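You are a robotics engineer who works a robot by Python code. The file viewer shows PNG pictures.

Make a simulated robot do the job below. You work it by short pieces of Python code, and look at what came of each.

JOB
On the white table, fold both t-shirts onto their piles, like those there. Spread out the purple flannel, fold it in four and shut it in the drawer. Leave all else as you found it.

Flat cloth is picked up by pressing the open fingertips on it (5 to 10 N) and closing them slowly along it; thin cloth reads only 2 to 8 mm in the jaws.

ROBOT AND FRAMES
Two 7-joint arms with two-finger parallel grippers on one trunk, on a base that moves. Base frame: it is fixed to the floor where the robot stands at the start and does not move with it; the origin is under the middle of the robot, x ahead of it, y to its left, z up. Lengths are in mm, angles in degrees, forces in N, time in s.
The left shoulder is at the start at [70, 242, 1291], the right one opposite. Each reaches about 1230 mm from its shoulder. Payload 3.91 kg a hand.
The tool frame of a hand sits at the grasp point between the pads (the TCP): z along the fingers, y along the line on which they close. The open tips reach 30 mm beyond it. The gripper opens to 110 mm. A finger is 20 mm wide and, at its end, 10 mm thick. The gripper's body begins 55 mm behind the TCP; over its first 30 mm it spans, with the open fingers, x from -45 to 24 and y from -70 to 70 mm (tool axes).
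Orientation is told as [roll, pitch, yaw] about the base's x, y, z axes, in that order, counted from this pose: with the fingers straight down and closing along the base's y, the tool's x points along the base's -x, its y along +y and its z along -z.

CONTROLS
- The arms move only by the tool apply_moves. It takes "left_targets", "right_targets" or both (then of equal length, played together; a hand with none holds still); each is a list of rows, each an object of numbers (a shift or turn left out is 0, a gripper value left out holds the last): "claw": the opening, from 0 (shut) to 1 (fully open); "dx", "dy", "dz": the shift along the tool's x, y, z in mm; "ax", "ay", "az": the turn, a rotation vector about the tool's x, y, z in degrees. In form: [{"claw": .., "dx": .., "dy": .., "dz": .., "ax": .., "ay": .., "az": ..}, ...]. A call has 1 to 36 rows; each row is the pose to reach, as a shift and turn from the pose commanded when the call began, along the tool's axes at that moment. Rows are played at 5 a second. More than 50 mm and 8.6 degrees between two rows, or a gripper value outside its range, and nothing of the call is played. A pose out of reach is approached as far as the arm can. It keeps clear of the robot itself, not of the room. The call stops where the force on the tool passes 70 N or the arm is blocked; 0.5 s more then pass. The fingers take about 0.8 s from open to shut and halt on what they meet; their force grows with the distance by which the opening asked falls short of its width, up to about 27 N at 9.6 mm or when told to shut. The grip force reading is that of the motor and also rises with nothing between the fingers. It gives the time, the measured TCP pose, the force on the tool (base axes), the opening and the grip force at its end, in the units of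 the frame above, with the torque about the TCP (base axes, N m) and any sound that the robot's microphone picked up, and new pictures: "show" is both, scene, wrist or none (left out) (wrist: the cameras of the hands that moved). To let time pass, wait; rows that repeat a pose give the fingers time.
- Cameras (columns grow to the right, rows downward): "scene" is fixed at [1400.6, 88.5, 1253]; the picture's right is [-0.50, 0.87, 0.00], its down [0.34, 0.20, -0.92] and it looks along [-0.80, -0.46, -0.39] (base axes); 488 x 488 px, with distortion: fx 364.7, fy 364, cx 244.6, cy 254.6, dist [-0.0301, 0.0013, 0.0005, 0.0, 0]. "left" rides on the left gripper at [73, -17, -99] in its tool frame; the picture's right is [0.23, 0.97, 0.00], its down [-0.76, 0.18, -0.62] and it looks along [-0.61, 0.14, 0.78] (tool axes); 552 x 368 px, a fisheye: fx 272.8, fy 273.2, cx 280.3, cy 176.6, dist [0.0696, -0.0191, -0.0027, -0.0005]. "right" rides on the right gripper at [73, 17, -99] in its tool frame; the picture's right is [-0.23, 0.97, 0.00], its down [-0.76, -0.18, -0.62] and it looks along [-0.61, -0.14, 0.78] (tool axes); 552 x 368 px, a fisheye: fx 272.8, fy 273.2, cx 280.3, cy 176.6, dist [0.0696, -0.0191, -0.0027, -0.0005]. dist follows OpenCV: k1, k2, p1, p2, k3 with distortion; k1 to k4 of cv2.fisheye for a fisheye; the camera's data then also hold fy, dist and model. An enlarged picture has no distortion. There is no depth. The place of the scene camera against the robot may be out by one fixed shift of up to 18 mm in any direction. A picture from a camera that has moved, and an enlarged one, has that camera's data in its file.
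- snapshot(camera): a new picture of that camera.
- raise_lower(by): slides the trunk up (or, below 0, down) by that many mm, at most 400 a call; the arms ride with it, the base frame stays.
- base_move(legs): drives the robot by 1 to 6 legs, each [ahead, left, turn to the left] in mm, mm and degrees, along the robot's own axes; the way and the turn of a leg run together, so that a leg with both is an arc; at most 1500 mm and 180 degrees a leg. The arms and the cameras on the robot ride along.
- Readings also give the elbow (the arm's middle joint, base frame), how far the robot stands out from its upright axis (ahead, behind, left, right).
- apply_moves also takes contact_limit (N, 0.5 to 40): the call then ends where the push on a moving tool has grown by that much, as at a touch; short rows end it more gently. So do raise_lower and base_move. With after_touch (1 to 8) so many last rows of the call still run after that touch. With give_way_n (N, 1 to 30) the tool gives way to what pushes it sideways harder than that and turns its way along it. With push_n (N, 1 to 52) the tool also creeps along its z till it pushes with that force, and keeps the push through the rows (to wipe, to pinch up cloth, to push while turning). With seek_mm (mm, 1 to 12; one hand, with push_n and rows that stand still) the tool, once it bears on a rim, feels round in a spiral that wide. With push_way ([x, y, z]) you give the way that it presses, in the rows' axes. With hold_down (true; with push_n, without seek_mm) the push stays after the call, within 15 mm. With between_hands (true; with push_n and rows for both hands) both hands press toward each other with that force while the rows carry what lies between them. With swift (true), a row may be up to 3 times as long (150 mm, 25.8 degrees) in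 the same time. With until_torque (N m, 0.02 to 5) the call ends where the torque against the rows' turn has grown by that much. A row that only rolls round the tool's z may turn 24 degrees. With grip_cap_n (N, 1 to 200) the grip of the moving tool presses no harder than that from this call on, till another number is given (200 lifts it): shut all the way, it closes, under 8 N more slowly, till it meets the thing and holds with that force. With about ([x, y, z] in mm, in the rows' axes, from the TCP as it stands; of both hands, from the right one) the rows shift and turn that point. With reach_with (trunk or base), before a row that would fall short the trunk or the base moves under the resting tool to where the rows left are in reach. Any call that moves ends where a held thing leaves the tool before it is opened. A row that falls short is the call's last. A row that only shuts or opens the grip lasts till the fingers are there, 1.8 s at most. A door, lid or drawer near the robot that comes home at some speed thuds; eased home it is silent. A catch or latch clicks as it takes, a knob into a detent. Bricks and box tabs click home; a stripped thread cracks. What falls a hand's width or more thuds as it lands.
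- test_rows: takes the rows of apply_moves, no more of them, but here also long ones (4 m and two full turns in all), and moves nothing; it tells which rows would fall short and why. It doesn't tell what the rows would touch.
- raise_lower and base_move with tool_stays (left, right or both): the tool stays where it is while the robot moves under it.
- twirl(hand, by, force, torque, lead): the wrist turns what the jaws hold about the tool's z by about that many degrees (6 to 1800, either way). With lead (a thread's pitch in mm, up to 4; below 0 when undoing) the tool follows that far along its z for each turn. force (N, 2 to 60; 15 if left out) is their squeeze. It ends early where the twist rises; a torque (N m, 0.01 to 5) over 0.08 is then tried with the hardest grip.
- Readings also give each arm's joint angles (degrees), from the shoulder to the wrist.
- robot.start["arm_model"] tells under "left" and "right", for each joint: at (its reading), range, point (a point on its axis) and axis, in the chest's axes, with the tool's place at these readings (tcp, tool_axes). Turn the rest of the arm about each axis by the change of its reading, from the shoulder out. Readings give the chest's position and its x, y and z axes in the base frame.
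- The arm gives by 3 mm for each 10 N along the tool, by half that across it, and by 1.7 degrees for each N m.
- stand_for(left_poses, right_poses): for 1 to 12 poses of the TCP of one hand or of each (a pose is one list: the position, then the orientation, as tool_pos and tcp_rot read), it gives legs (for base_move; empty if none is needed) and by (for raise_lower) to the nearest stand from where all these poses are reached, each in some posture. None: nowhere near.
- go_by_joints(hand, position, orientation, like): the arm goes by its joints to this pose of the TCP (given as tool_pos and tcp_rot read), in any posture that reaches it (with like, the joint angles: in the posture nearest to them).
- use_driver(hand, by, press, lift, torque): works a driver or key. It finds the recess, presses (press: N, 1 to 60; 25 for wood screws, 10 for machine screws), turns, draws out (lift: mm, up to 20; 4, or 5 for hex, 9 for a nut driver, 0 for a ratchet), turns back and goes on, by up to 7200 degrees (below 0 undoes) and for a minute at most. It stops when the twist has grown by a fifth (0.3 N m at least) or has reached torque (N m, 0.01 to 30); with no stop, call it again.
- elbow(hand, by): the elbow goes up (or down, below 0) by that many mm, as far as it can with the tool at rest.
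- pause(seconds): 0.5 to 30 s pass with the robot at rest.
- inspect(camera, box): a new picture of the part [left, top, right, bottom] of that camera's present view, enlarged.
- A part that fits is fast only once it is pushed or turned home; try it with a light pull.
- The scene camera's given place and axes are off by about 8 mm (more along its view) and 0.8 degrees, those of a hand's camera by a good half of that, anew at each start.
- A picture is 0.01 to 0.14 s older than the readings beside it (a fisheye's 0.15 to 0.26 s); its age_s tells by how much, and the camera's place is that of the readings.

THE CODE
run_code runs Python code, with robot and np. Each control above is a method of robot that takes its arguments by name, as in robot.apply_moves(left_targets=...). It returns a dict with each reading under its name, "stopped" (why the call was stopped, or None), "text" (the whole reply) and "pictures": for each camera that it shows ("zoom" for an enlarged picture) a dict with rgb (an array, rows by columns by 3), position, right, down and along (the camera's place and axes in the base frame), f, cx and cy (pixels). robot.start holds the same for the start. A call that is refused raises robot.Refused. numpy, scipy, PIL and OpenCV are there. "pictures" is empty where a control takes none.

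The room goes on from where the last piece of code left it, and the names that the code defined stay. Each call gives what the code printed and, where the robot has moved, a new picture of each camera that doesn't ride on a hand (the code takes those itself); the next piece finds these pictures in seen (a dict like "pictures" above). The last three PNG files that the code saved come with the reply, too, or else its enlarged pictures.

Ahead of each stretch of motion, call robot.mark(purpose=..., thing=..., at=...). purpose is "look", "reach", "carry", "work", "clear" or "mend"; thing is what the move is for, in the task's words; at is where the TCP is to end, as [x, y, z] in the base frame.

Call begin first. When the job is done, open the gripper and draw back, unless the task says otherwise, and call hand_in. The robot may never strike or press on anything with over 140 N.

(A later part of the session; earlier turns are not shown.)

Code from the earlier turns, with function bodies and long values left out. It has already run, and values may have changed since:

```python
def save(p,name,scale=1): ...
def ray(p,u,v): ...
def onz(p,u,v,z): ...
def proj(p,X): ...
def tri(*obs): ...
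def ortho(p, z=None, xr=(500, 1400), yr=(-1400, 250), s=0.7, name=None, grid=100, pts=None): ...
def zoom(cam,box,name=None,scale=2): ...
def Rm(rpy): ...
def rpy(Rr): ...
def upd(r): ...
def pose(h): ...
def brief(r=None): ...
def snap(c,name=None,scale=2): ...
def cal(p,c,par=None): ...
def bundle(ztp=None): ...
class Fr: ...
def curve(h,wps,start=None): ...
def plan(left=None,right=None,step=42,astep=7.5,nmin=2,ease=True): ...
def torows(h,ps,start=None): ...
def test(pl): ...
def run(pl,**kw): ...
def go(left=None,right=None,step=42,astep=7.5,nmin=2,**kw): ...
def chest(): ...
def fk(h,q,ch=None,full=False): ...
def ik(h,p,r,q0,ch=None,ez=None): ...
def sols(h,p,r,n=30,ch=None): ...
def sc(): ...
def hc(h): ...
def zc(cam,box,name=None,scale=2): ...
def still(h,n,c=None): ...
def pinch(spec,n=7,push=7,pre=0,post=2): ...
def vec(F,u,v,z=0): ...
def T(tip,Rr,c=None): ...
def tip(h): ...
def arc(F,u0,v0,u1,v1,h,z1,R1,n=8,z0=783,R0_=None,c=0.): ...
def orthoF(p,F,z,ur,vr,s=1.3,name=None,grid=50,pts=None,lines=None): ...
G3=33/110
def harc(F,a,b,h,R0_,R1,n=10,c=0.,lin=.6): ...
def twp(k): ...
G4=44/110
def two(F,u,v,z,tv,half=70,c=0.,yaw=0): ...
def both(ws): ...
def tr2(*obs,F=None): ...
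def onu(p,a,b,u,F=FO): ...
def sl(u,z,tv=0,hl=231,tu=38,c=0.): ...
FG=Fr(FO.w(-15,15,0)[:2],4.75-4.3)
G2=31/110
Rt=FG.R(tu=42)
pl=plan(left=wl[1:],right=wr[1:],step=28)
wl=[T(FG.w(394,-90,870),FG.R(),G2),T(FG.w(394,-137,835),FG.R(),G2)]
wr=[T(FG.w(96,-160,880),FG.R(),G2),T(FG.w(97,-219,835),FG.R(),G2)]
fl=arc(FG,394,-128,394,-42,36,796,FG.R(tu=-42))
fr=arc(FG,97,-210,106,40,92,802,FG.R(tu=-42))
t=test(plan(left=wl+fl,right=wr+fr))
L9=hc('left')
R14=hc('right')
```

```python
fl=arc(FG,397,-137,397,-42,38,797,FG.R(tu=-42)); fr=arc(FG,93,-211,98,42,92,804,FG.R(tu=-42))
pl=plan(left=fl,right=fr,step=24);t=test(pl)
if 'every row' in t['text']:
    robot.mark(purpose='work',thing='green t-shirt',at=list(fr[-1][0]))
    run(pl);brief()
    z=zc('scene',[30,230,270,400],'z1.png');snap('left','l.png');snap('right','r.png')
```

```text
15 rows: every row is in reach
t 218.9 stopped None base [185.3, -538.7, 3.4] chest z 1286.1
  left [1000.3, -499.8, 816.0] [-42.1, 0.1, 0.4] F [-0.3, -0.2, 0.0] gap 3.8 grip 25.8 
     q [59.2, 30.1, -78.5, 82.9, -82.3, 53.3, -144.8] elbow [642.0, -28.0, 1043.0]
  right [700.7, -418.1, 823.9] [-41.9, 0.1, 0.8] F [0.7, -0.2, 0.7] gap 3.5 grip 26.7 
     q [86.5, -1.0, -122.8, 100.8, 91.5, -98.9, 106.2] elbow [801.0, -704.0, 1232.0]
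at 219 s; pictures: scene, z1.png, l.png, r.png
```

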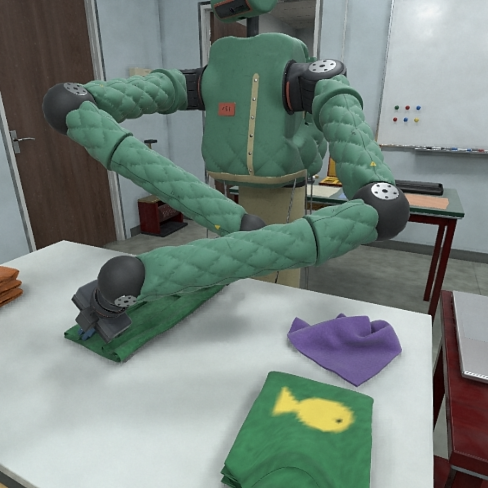

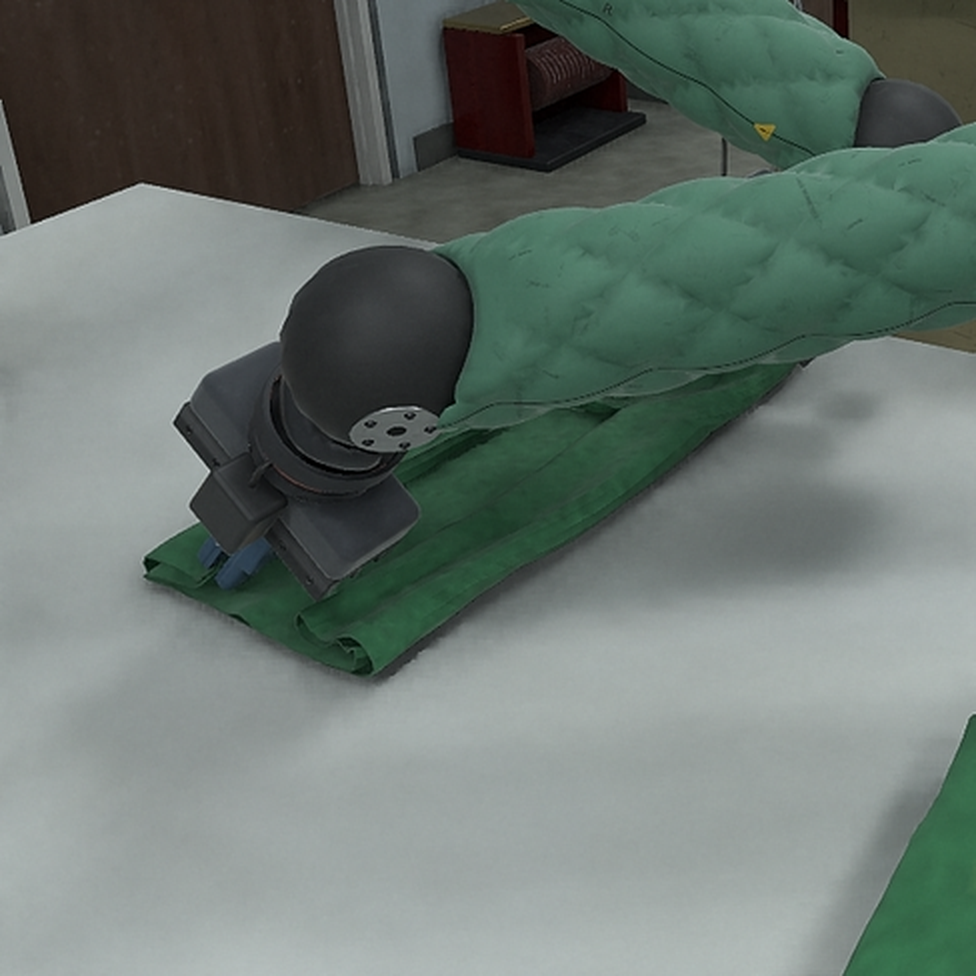

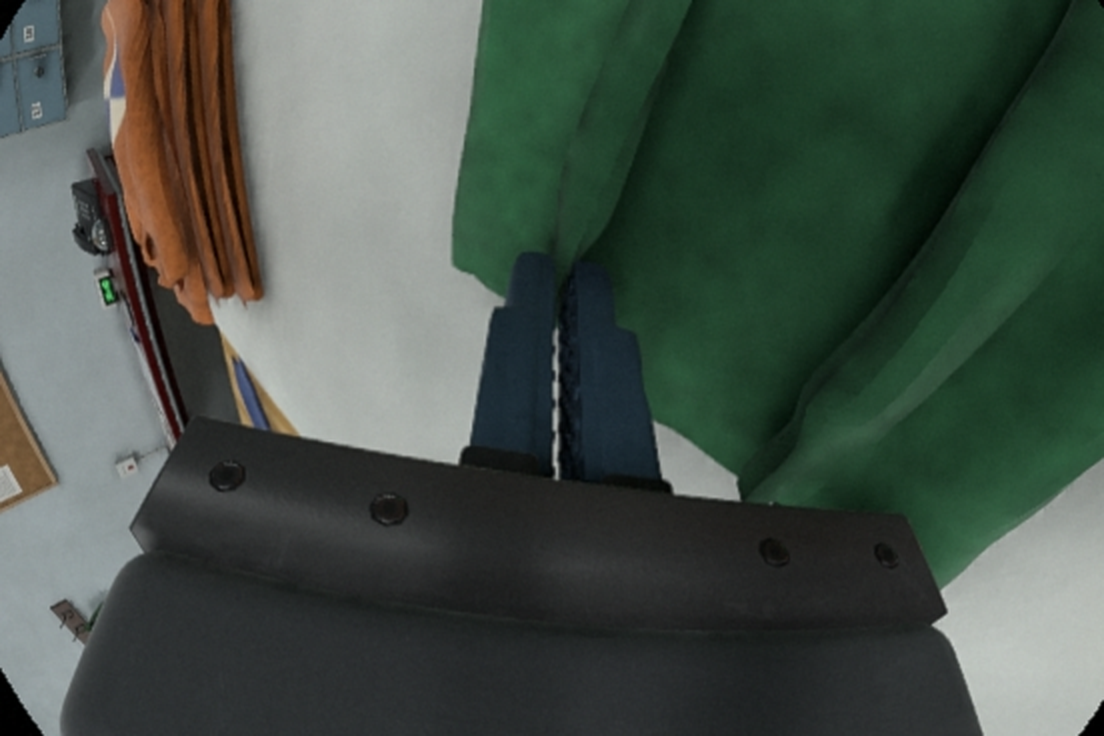

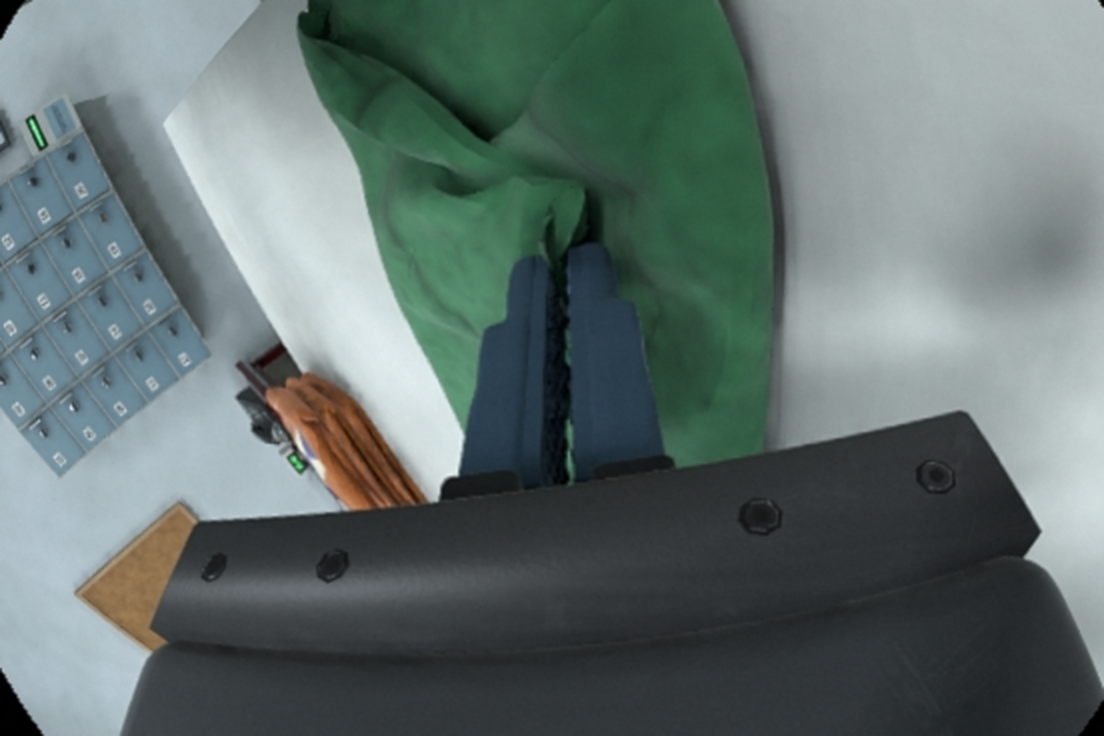

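```python
Rt=FG.R(tu=-42)
wl=[T(FG.w(397,-39,799),Rt,.2),T(FG.w(397,-18,802),Rt,.24),T(FG.w(397,4,838),FG.R(tu=-30),.25),T(FG.w(380,70,900),FG.R(20,tu=-15),G3),T(FG.w(250,170,930),FG.R(60,tu=-12),G3)]
wr=[T(FG.w(98,44,806),Rt,.2),T(FG.w(98,66,809),Rt,.24),T(FG.w(98,84,842),FG.R(tu=-30),.25),T(FG.w(90,0,900),FG.R(15,tu=-10),G3),T(FG.w(70,-100,925),FG.R(55),G3)]
robot.mark(purpose='clear',thing='green t-shirt',at=list(wl[-1][0]))
run({'left':[wl[0]]*3,'right':[wr[0]]*3})
pl=plan(left=wl[1:],right=wr[1:],step=32); t=test(pl)
if 'every row' in t['text']:
    run(pl); brief()
    z=zc('scene',[40,240,260,390],'z1.png'); R15=hc('right');orthoF(R15,FG,792,(-30,330),(-160,160),s=2.6,name='o1.png',grid=20);orthoF(z,FG,790,(-40,460),(-160,160),s=1.9,name='o2.png')
```

```text
12 rows: every row is in reach
t 222.6 stopped None base [185.3, -538.7, 3.4] chest z 1285.1
  left [850.7, -303.7, 958.8] [-6.5, 10.2, 59.7] F [0.0, -0.3, 0.4] gap 33.9 grip 0.1 
     q [74.2, 53.3, -86.2, 114.9, -96.4, 75.3, -62.6] elbow [550.0, 138.0, 1191.0]
  right [673.2, -580.8, 955.9] [-0.2, 0.0, 55.2] F [-0.5, 0.1, 0.0] gap 32.5 grip 0.1 
     q [96.5, 36.7, -116.1, 135.1, 77.2, -70.9, 47.8] elbow [737.0, -1046.0, 1320.0]
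at 223 s; pictures: scene, z1.png, o1.png, o2.png
```

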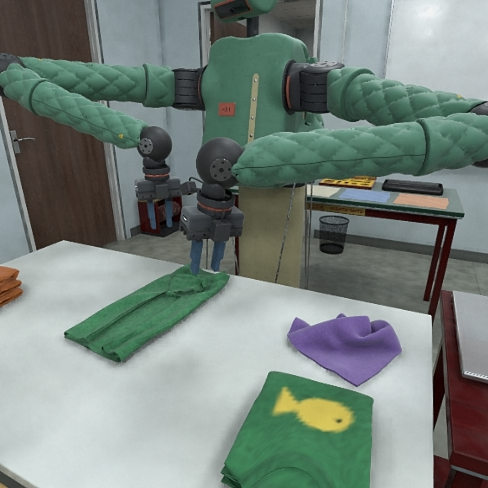

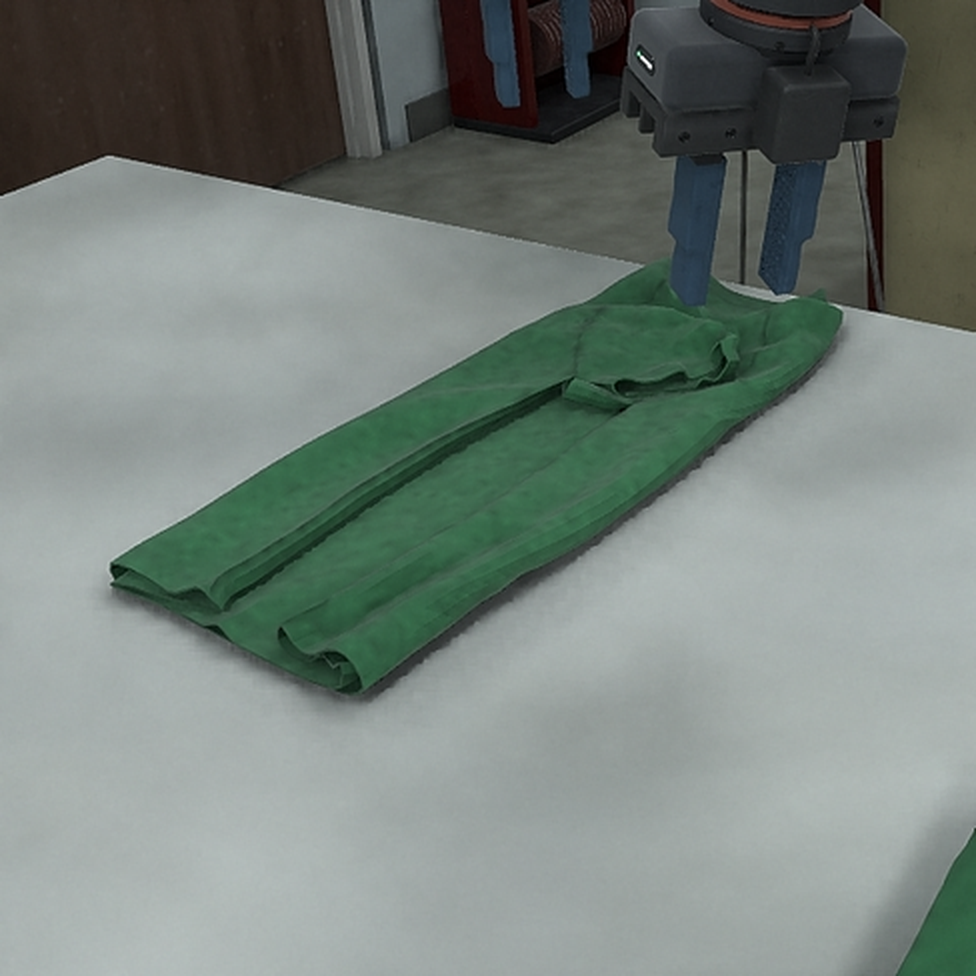

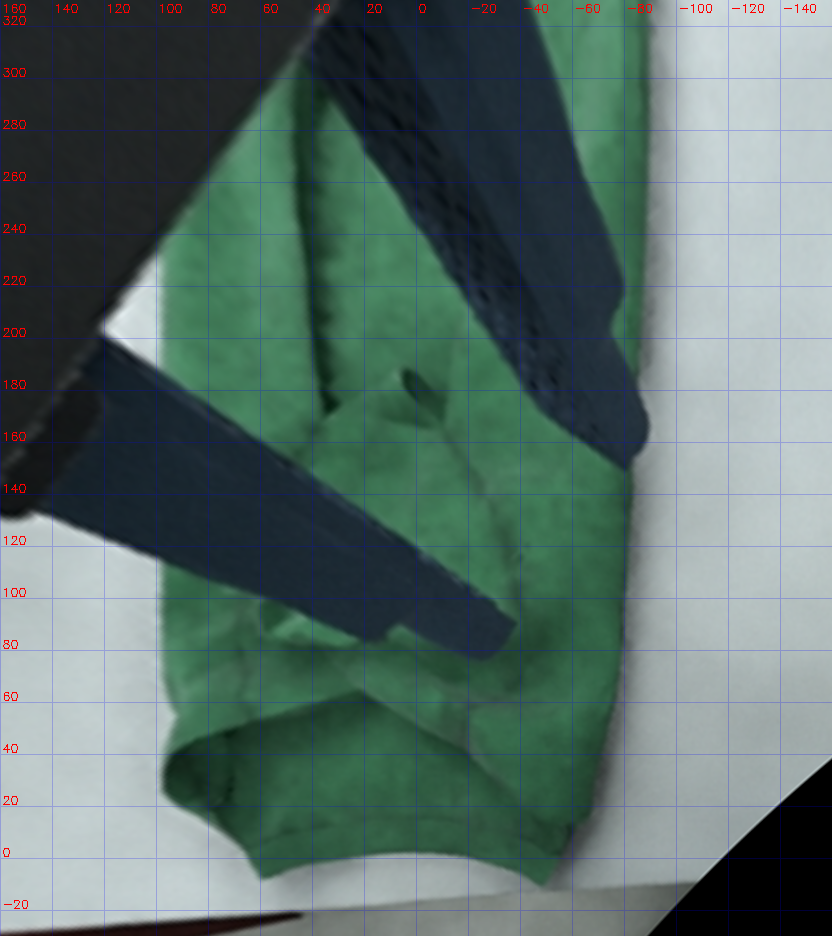

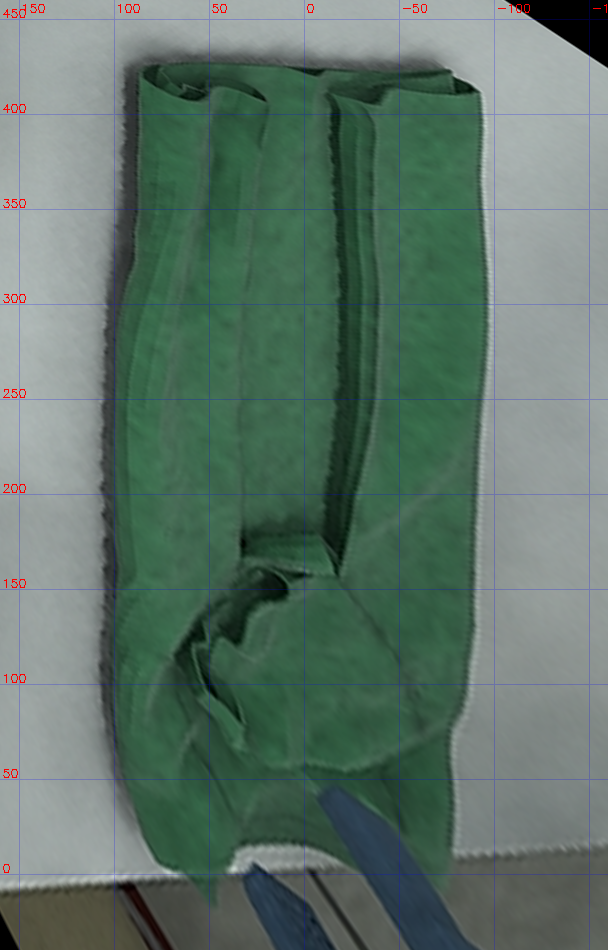

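```python
G5=36/110
RL=FG.R(90,tu=-13);RR=FG.R(90,tu=5)
wl=[T(FG.w(110,120,890),RL,G5),T(FG.w(35,81,835),RL,G5)];wr=[T(FG.w(40,-80,880),FG.R(80),G5),T(FG.w(30,-59,835),RR,G5)]
for tv in(45,35):
    fl=harc(FG,(42,81,786),(392,72,806),118,RL,FG.R(90,tu=-13,tv=tv)); fr=harc(FG,(37,-59,786),(397,-68,806),120,RR,FG.R(90,tu=5,tv=tv))
    test(plan(left=wl+fl,right=wr+fr))
pl=plan(left=wl,right=wr);t=test(pl)
if 'every row' in t['text']:
    robot.mark(purpose='reach',thing='green t-shirt',at=list(wl[-1][0]))
    run(pl);brief()
    L9=hc('left');R14=hc('right')
    orthoF(L9,FG,790,(-30,130),(-20,140),s=4,name='o1.png',grid=20);orthoF(R14,FG,790,(-30,130),(-120,40),s=4,name='o2.png',grid=20)
```

```text
20 rows: every row is in reach
20 rows: every row is in reach
7 rows: every row is in reach
t 224.4 stopped None base [185.3, -538.7, 3.4] chest z 1284.4
  left [637.0, -393.6, 865.1] [0.4, 13.0, 90.8] F [-0.1, 0.0, 0.3] gap 36.8 grip 0.2 
     q [61.9, 52.7, -92.8, 135.6, -117.9, 72.2, -8.6] elbow [525.0, 133.0, 1114.0]
  right [633.0, -542.4, 864.1] [0.1, -4.8, 90.8] F [-0.4, -0.4, 0.7] gap 35.7 grip 0.0 
     q [89.6, 30.6, -122.2, 133.4, 64.2, -62.9, 21.4] elbow [763.0, -995.0, 1261.0]
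at 224 s; pictures: scene, o1.png, o2.png
```

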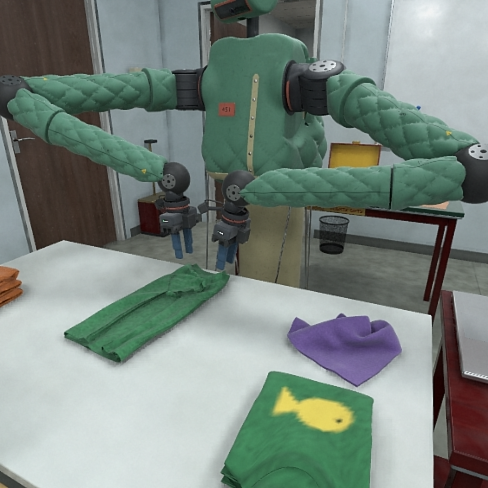

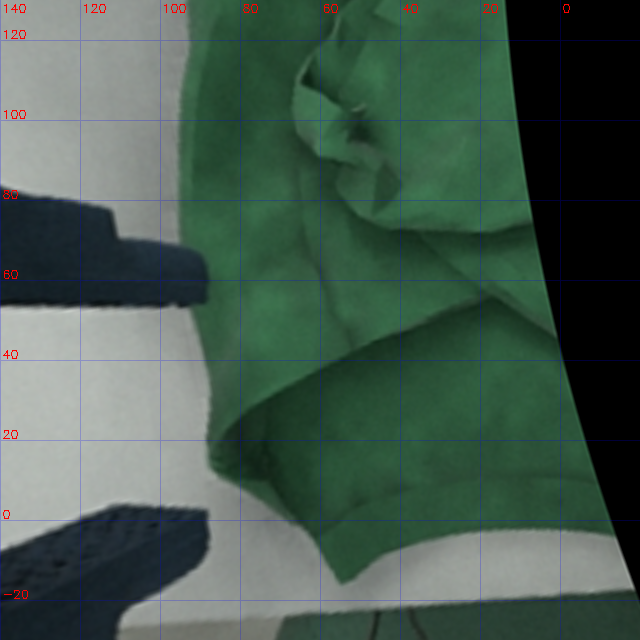

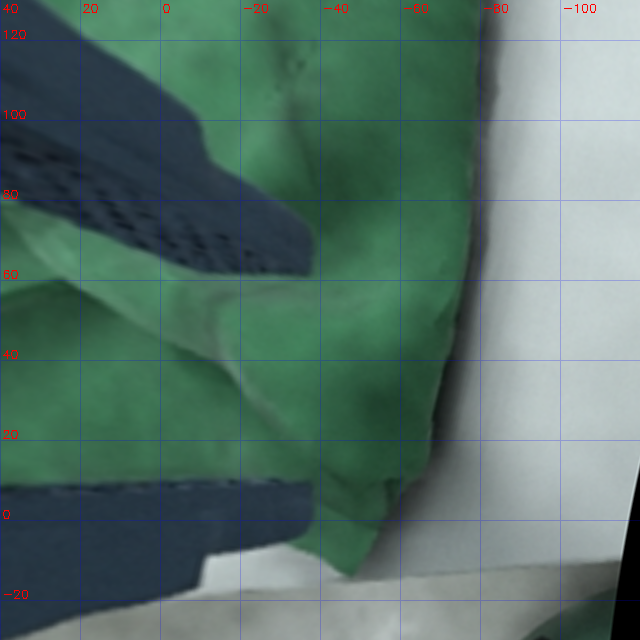

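```python
robot.mark(purpose='reach',thing='green t-shirt',at=list(FG.w(31,78,813)))
go(left=[T(FG.w(31,78,791),RL,G5)],right=[T(FG.w(28,-58,791),RR,G5)],step=18)
run({'left':still('left',5),'right':still('right',5)},push_n=7); brief()
robot.mark(purpose='work',thing='green t-shirt',at=list(FG.w(40,78,813)))
pinch({'left':vec(FG,9,0),'right':vec(FG,9,0)},n=5,post=5); brief()
snap('left','l.png');snap('right','r.png');
```

```text
t 227.9 stopped None base [185.3, -538.7, 3.4] chest z 1285.7
  left [634.0, -396.7, 814.5] [-0.1, 12.8, 90.6] F [-0.4, 0.5, 6.0] gap 35.7 grip 0.0 
     q [58.5, 51.5, -95.2, 132.4, -123.2, 69.4, -9.1] elbow [521.0, 125.0, 1091.0]
  right [632.2, -540.8, 814.5] [-0.4, -5.0, 90.3] F [-0.6, -0.4, 3.8] gap 35.7 grip 0.1 
     q [85.0, 29.7, -123.9, 130.2, 58.6, -61.8, 22.5] elbow [762.0, -989.0, 1222.0]
t 230.2 stopped None base [185.3, -538.7, 3.4] chest z 1285.6
  left [642.7, -397.0, 814.4] [-0.4, 13.0, 90.5] F [-1.9, -0.6, 7.0] gap 8.0 grip 2.4 
     q [58.7, 51.3, -94.9, 131.6, -122.8, 69.1, -9.8] elbow [523.0, 124.0, 1091.0]
  right [640.5, -540.2, 814.2] [-0.3, -5.3, 90.2] F [-2.2, 0.3, 7.4] gap 7.7 grip 3.4 
     q [85.1, 29.9, -123.6, 129.4, 59.4, -61.2, 21.3] elbow [762.0, -991.0, 1223.0]
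at 230 s; pictures: scene, l.png, r.png
```

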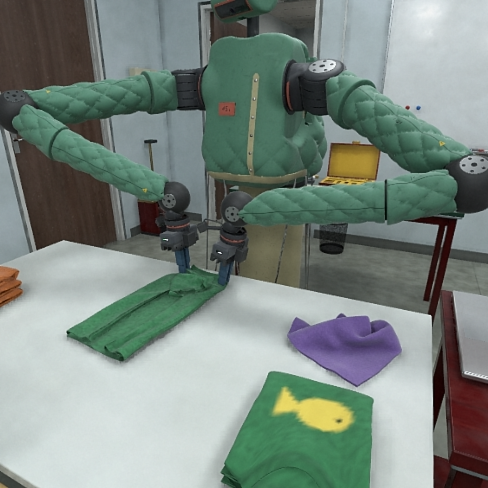

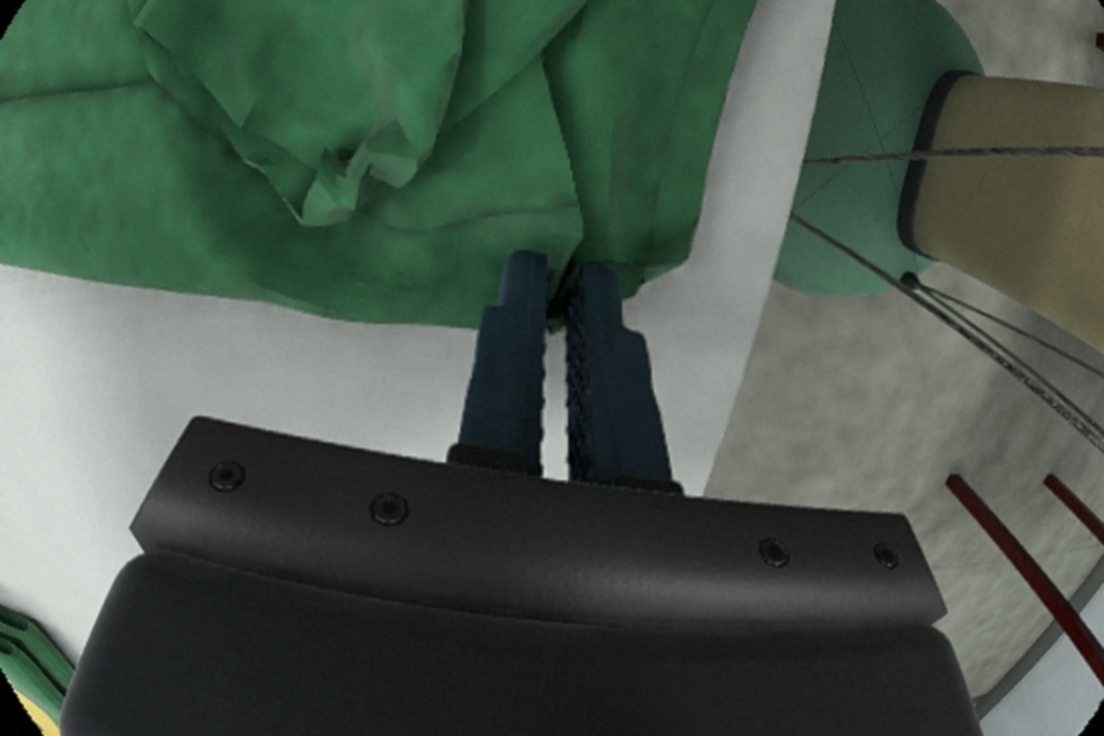

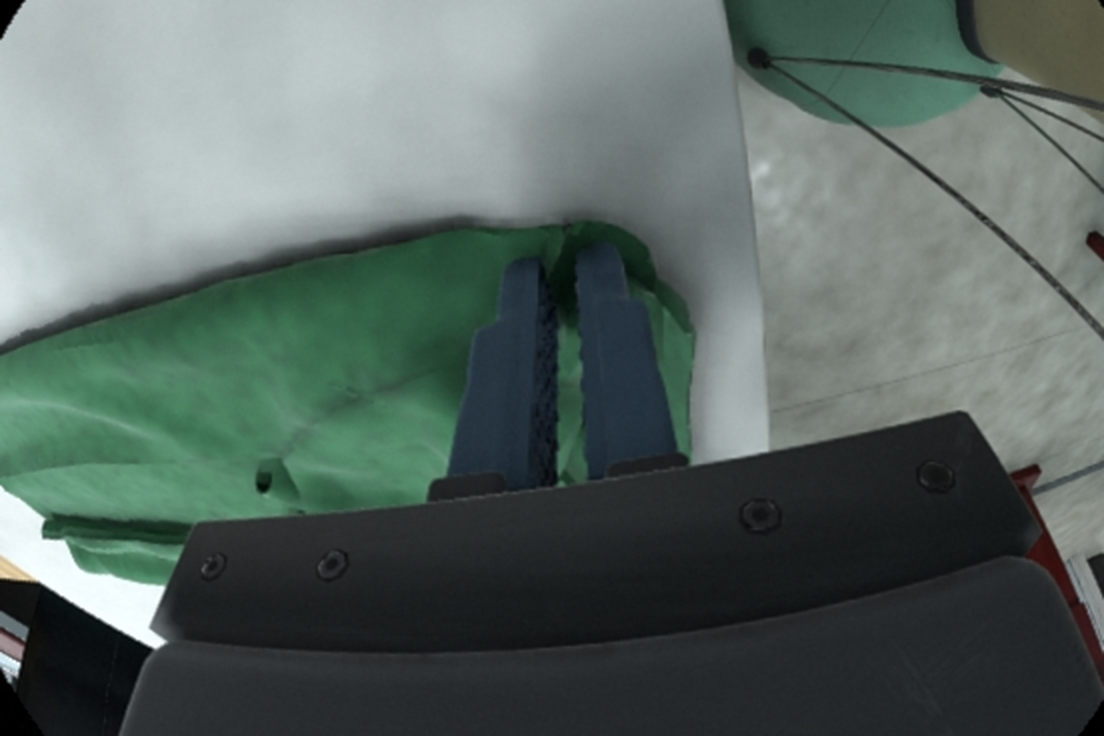

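```python
fl=harc(FG,(40,78,786),(392,72,808),120,RL,FG.R(90,tu=-13,tv=44)); fr=harc(FG,(37,-58,786),(395,-67,808),120,RR,FG.R(90,tu=5,tv=44))
t=test(plan(left=fl,right=fr,step=30))
if 'every row' in t['text']:
    robot.mark(purpose='work',thing='green t-shirt',at=list(fl[-1][0]))
    pl=plan(left=fl[:5],right=fr[:5],step=28)
    pl={h:[(pose(h)[0],pose(h)[1],0.)]+pl[h] for h in pl}
    run(pl);brief()
    snap('left','l.png');snap('right','r.png');z=zc('scene',[40,210,240,380],'z1.png')
```

```text
16 rows: every row is in reach
t 232.7 stopped None base [185.2, -538.7, 3.4] chest z 1287.8
  left [830.4, -398.7, 941.8] [22.6, 12.0, 95.3] F [-0.3, -0.5, 0.1] gap 3.8 grip 24.1 
     q [71.8, 41.7, -85.5, 106.5, -79.9, 85.5, -27.8] elbow [623.0, 63.0, 1156.0]
  right [832.0, -544.9, 942.5] [22.2, -4.8, 88.8] F [-1.2, 0.1, 0.2] gap 3.5 grip 24.6 
     q [92.4, 32.6, -111.5, 105.8, 110.1, -71.5, -20.6] elbow [757.0, -1010.0, 1294.0]
at 233 s; pictures: scene, l.png, r.png, z1.png
```

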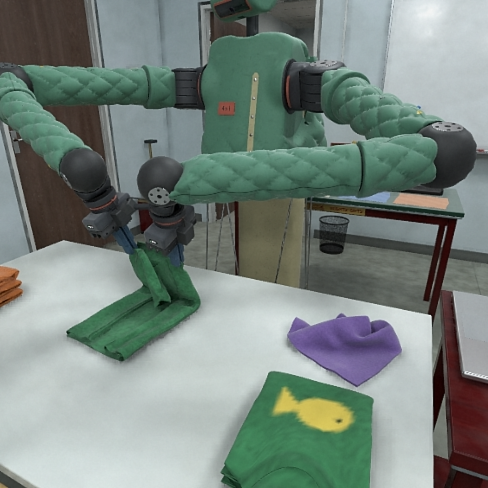

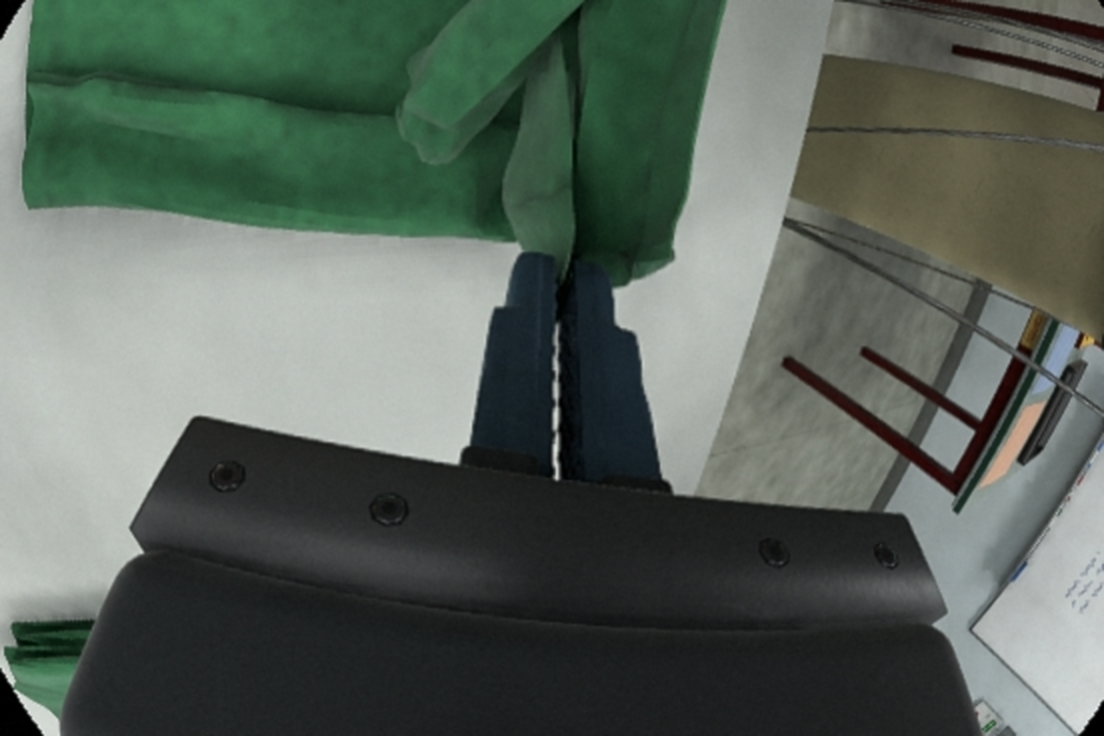

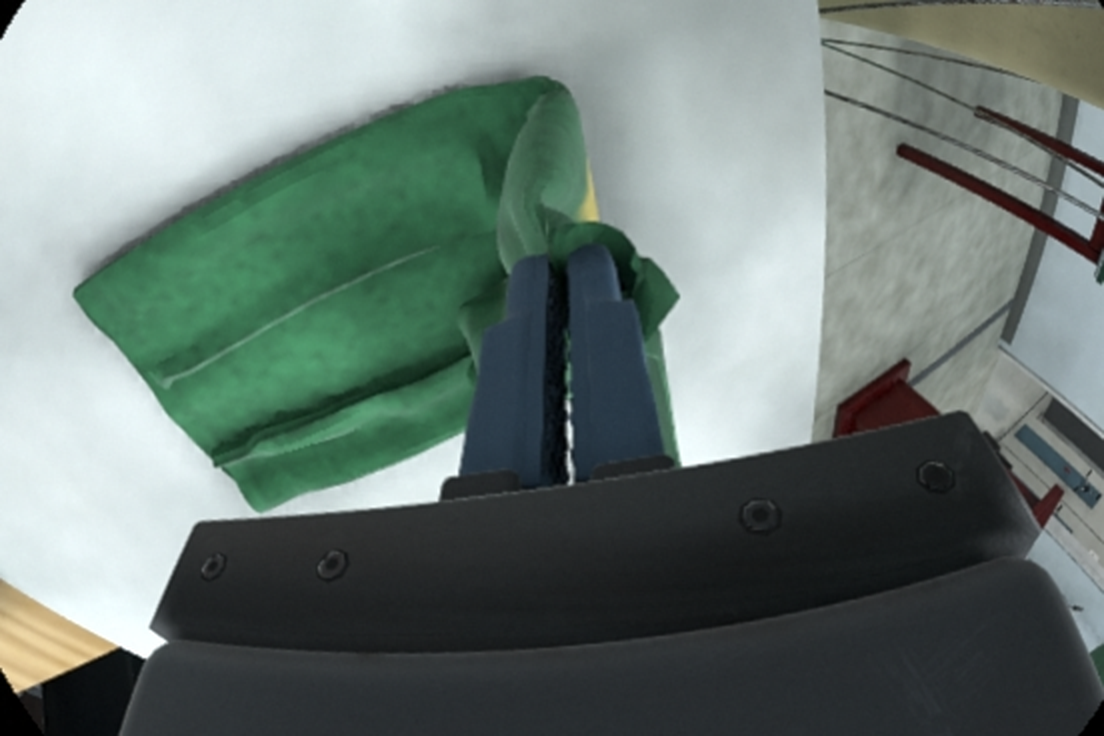

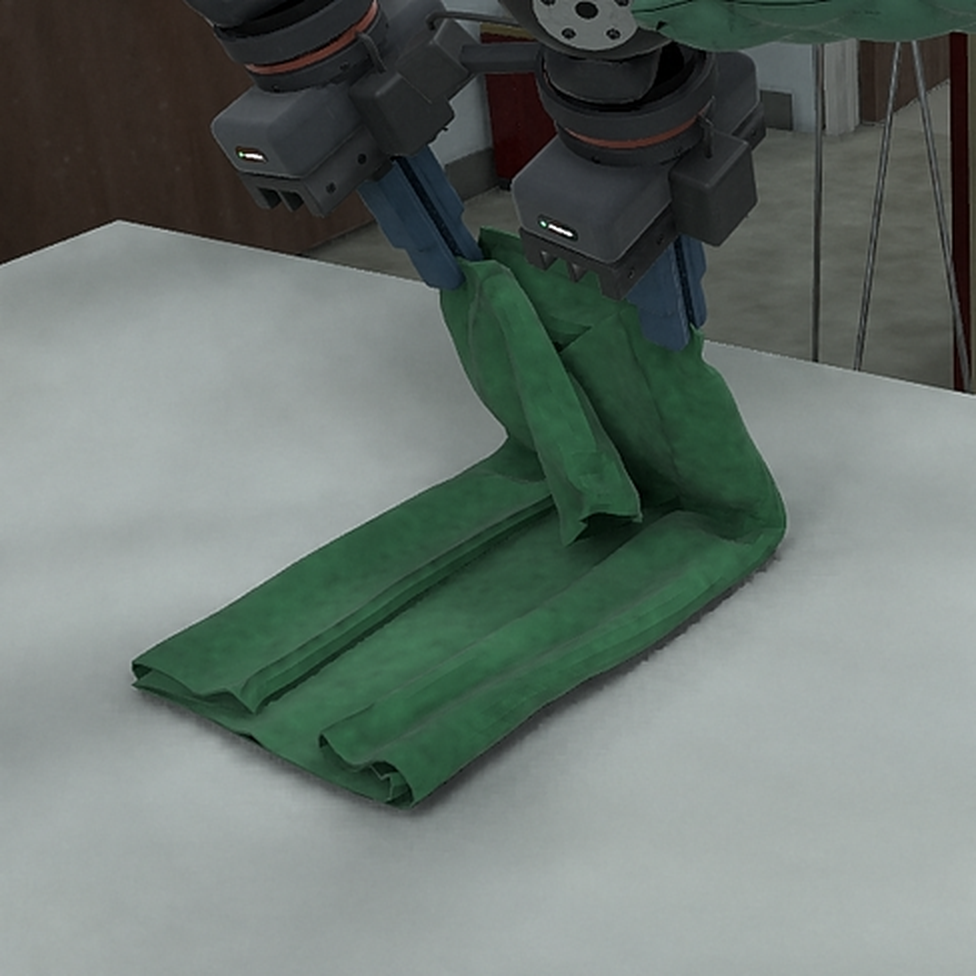

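```python
pl=plan(left=fl[5:],right=fr[5:],step=26); t=test(pl)
if 'every row' in t['text']:
    run(pl);brief()
    snap('left','l.png');snap('right','r.png');z=zc('scene',[20,240,220,400],'z1.png')
```

```text
9 rows: every row is in reach
t 235.5 stopped None base [185.2, -538.7, 3.4] chest z 1284.6
  left [1014.3, -400.4, 827.9] [44.8, 9.4, 99.6] F [-0.6, -0.4, 0.1] gap 3.8 grip 23.3 
     q [69.2, 19.2, -87.1, 55.0, -68.6, 104.0, -50.9] elbow [716.0, -121.0, 1100.0]
  right [1019.5, -547.9, 829.2] [44.2, -3.3, 86.8] F [-1.4, 0.5, 0.8] gap 3.5 grip 24.3 
     q [79.2, 15.3, -109.5, 54.9, 127.0, -96.0, -49.6] elbow [792.0, -855.0, 1173.0]
at 236 s; pictures: scene, l.png, r.png, z1.png
```

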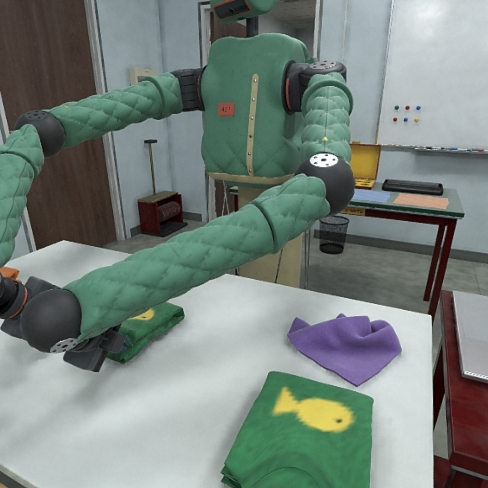

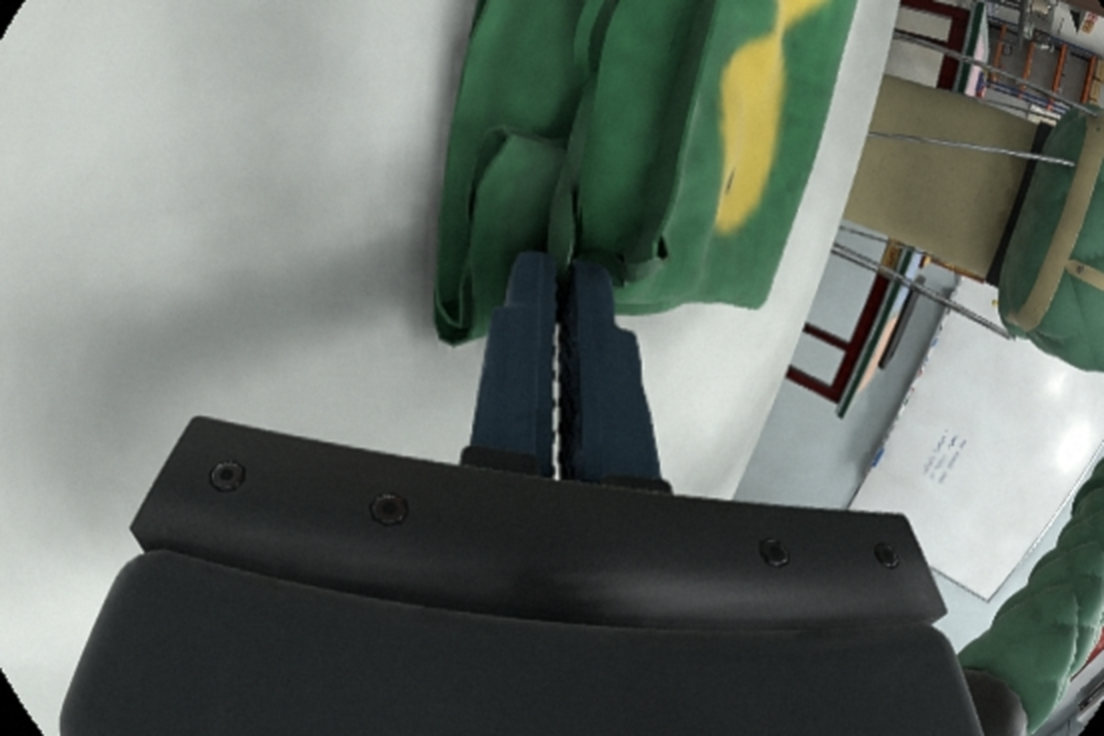

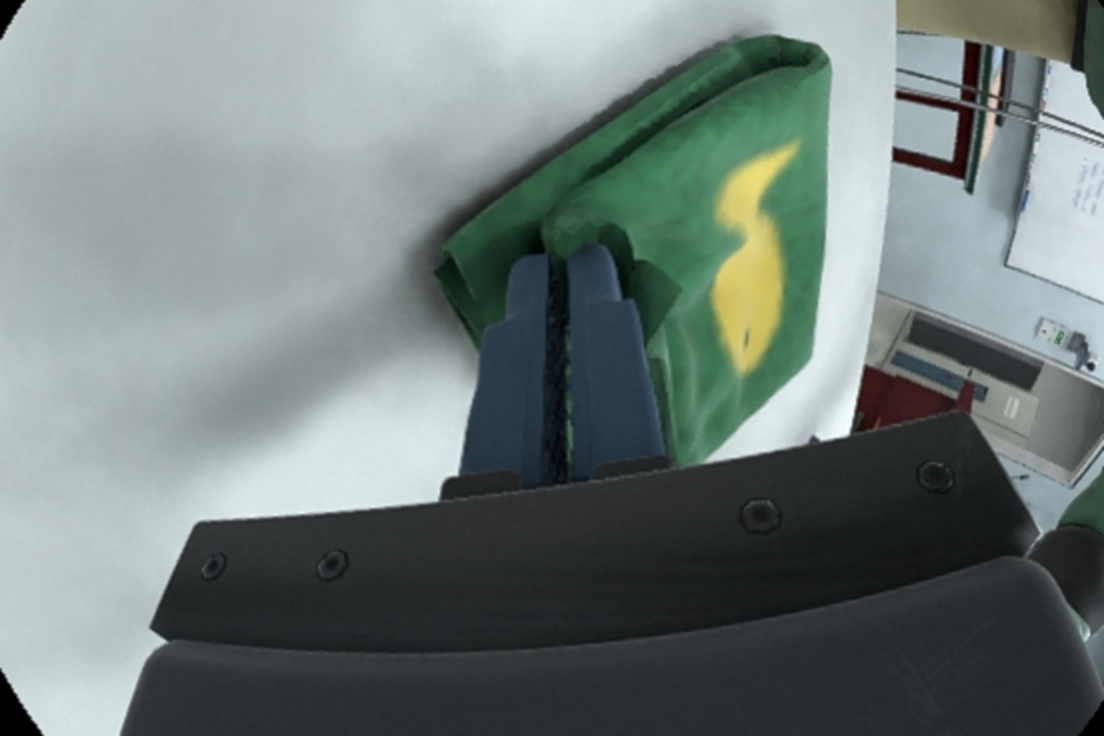

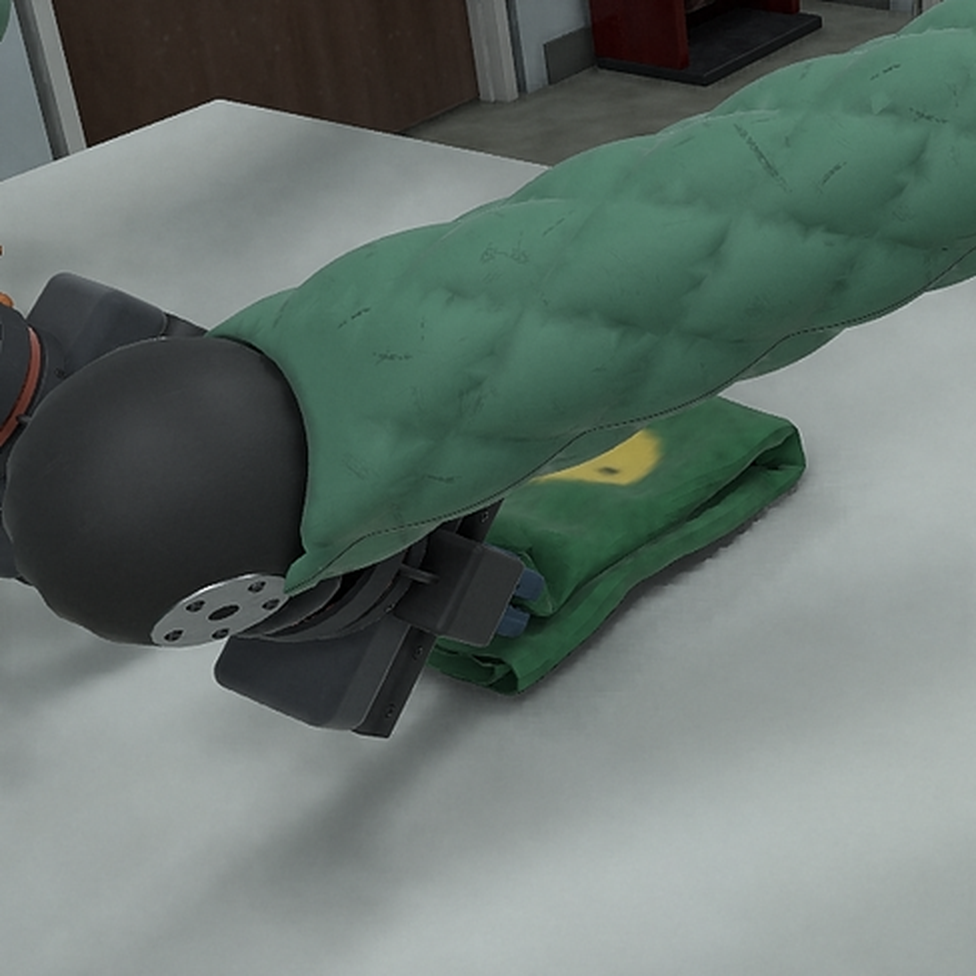

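```python
robot.mark(purpose='clear',thing='green t-shirt',at=list(FG.w(260,110,950)))
a=[T(FG.w(396,72,809),FG.R(90,tu=-13,tv=44),.17),T(FG.w(399,-67,809),FG.R(90,tu=5,tv=44),.17)]
wl=[T(FG.w(416,72,811),FG.R(90,tu=-13,tv=38),.17),T(FG.w(436,76,826),FG.R(90,tu=-13,tv=28),.17),T(FG.w(425,95,885),FG.R(90,tu=-13,tv=12),.3),T(FG.w(280,115,915),FG.R(90,tu=-12),G4)]
wr=[T(FG.w(419,-67,811),FG.R(90,tu=5,tv=38),.17),T(FG.w(439,-68,826),FG.R(90,tu=5,tv=28),.17),T(FG.w(428,-72,885),FG.R(90,tu=5,tv=12),.3),T(FG.w(285,-85,915),FG.R(90,tu=3),G4)]
t=test(plan(left=wl,right=wr,step=30))
if 'every row' in t['text']:
    run({'left':[a[0]]*3,'right':[a[1]]*3})
    go(left=wl,right=wr,step=30);brief()
    R16=cal(snap('right','r.png'),'right');orthoF(R16,FG,802,(170,470),(-150,150),s=2.8,name='o1.png',grid=20);z=zc('scene',[50,270,210,390],'z1.png')
```

```text
11 rows: every row is in reach
t 239.5 stopped None base [185.3, -538.7, 3.4] chest z 1283.4
  left [882.4, -357.5, 944.2] [0.0, 11.7, 90.3] F [0.2, 0.3, 0.8] gap 43.8 grip 0.2 
     q [75.5, 46.3, -88.4, 110.1, -96.8, 74.9, -30.1] elbow [601.0, 95.0, 1184.0]
  right [888.5, -566.0, 944.3] [-0.2, -3.4, 90.5] F [-0.2, 0.3, 0.3] gap 43.8 grip 0.0 
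     q [99.6, 32.8, -118.5, 109.3, 90.5, -62.0, -12.7] elbow [751.0, -1014.0, 1344.0]
at 239 s; pictures: scene, r.png, o1.png, z1.png
```

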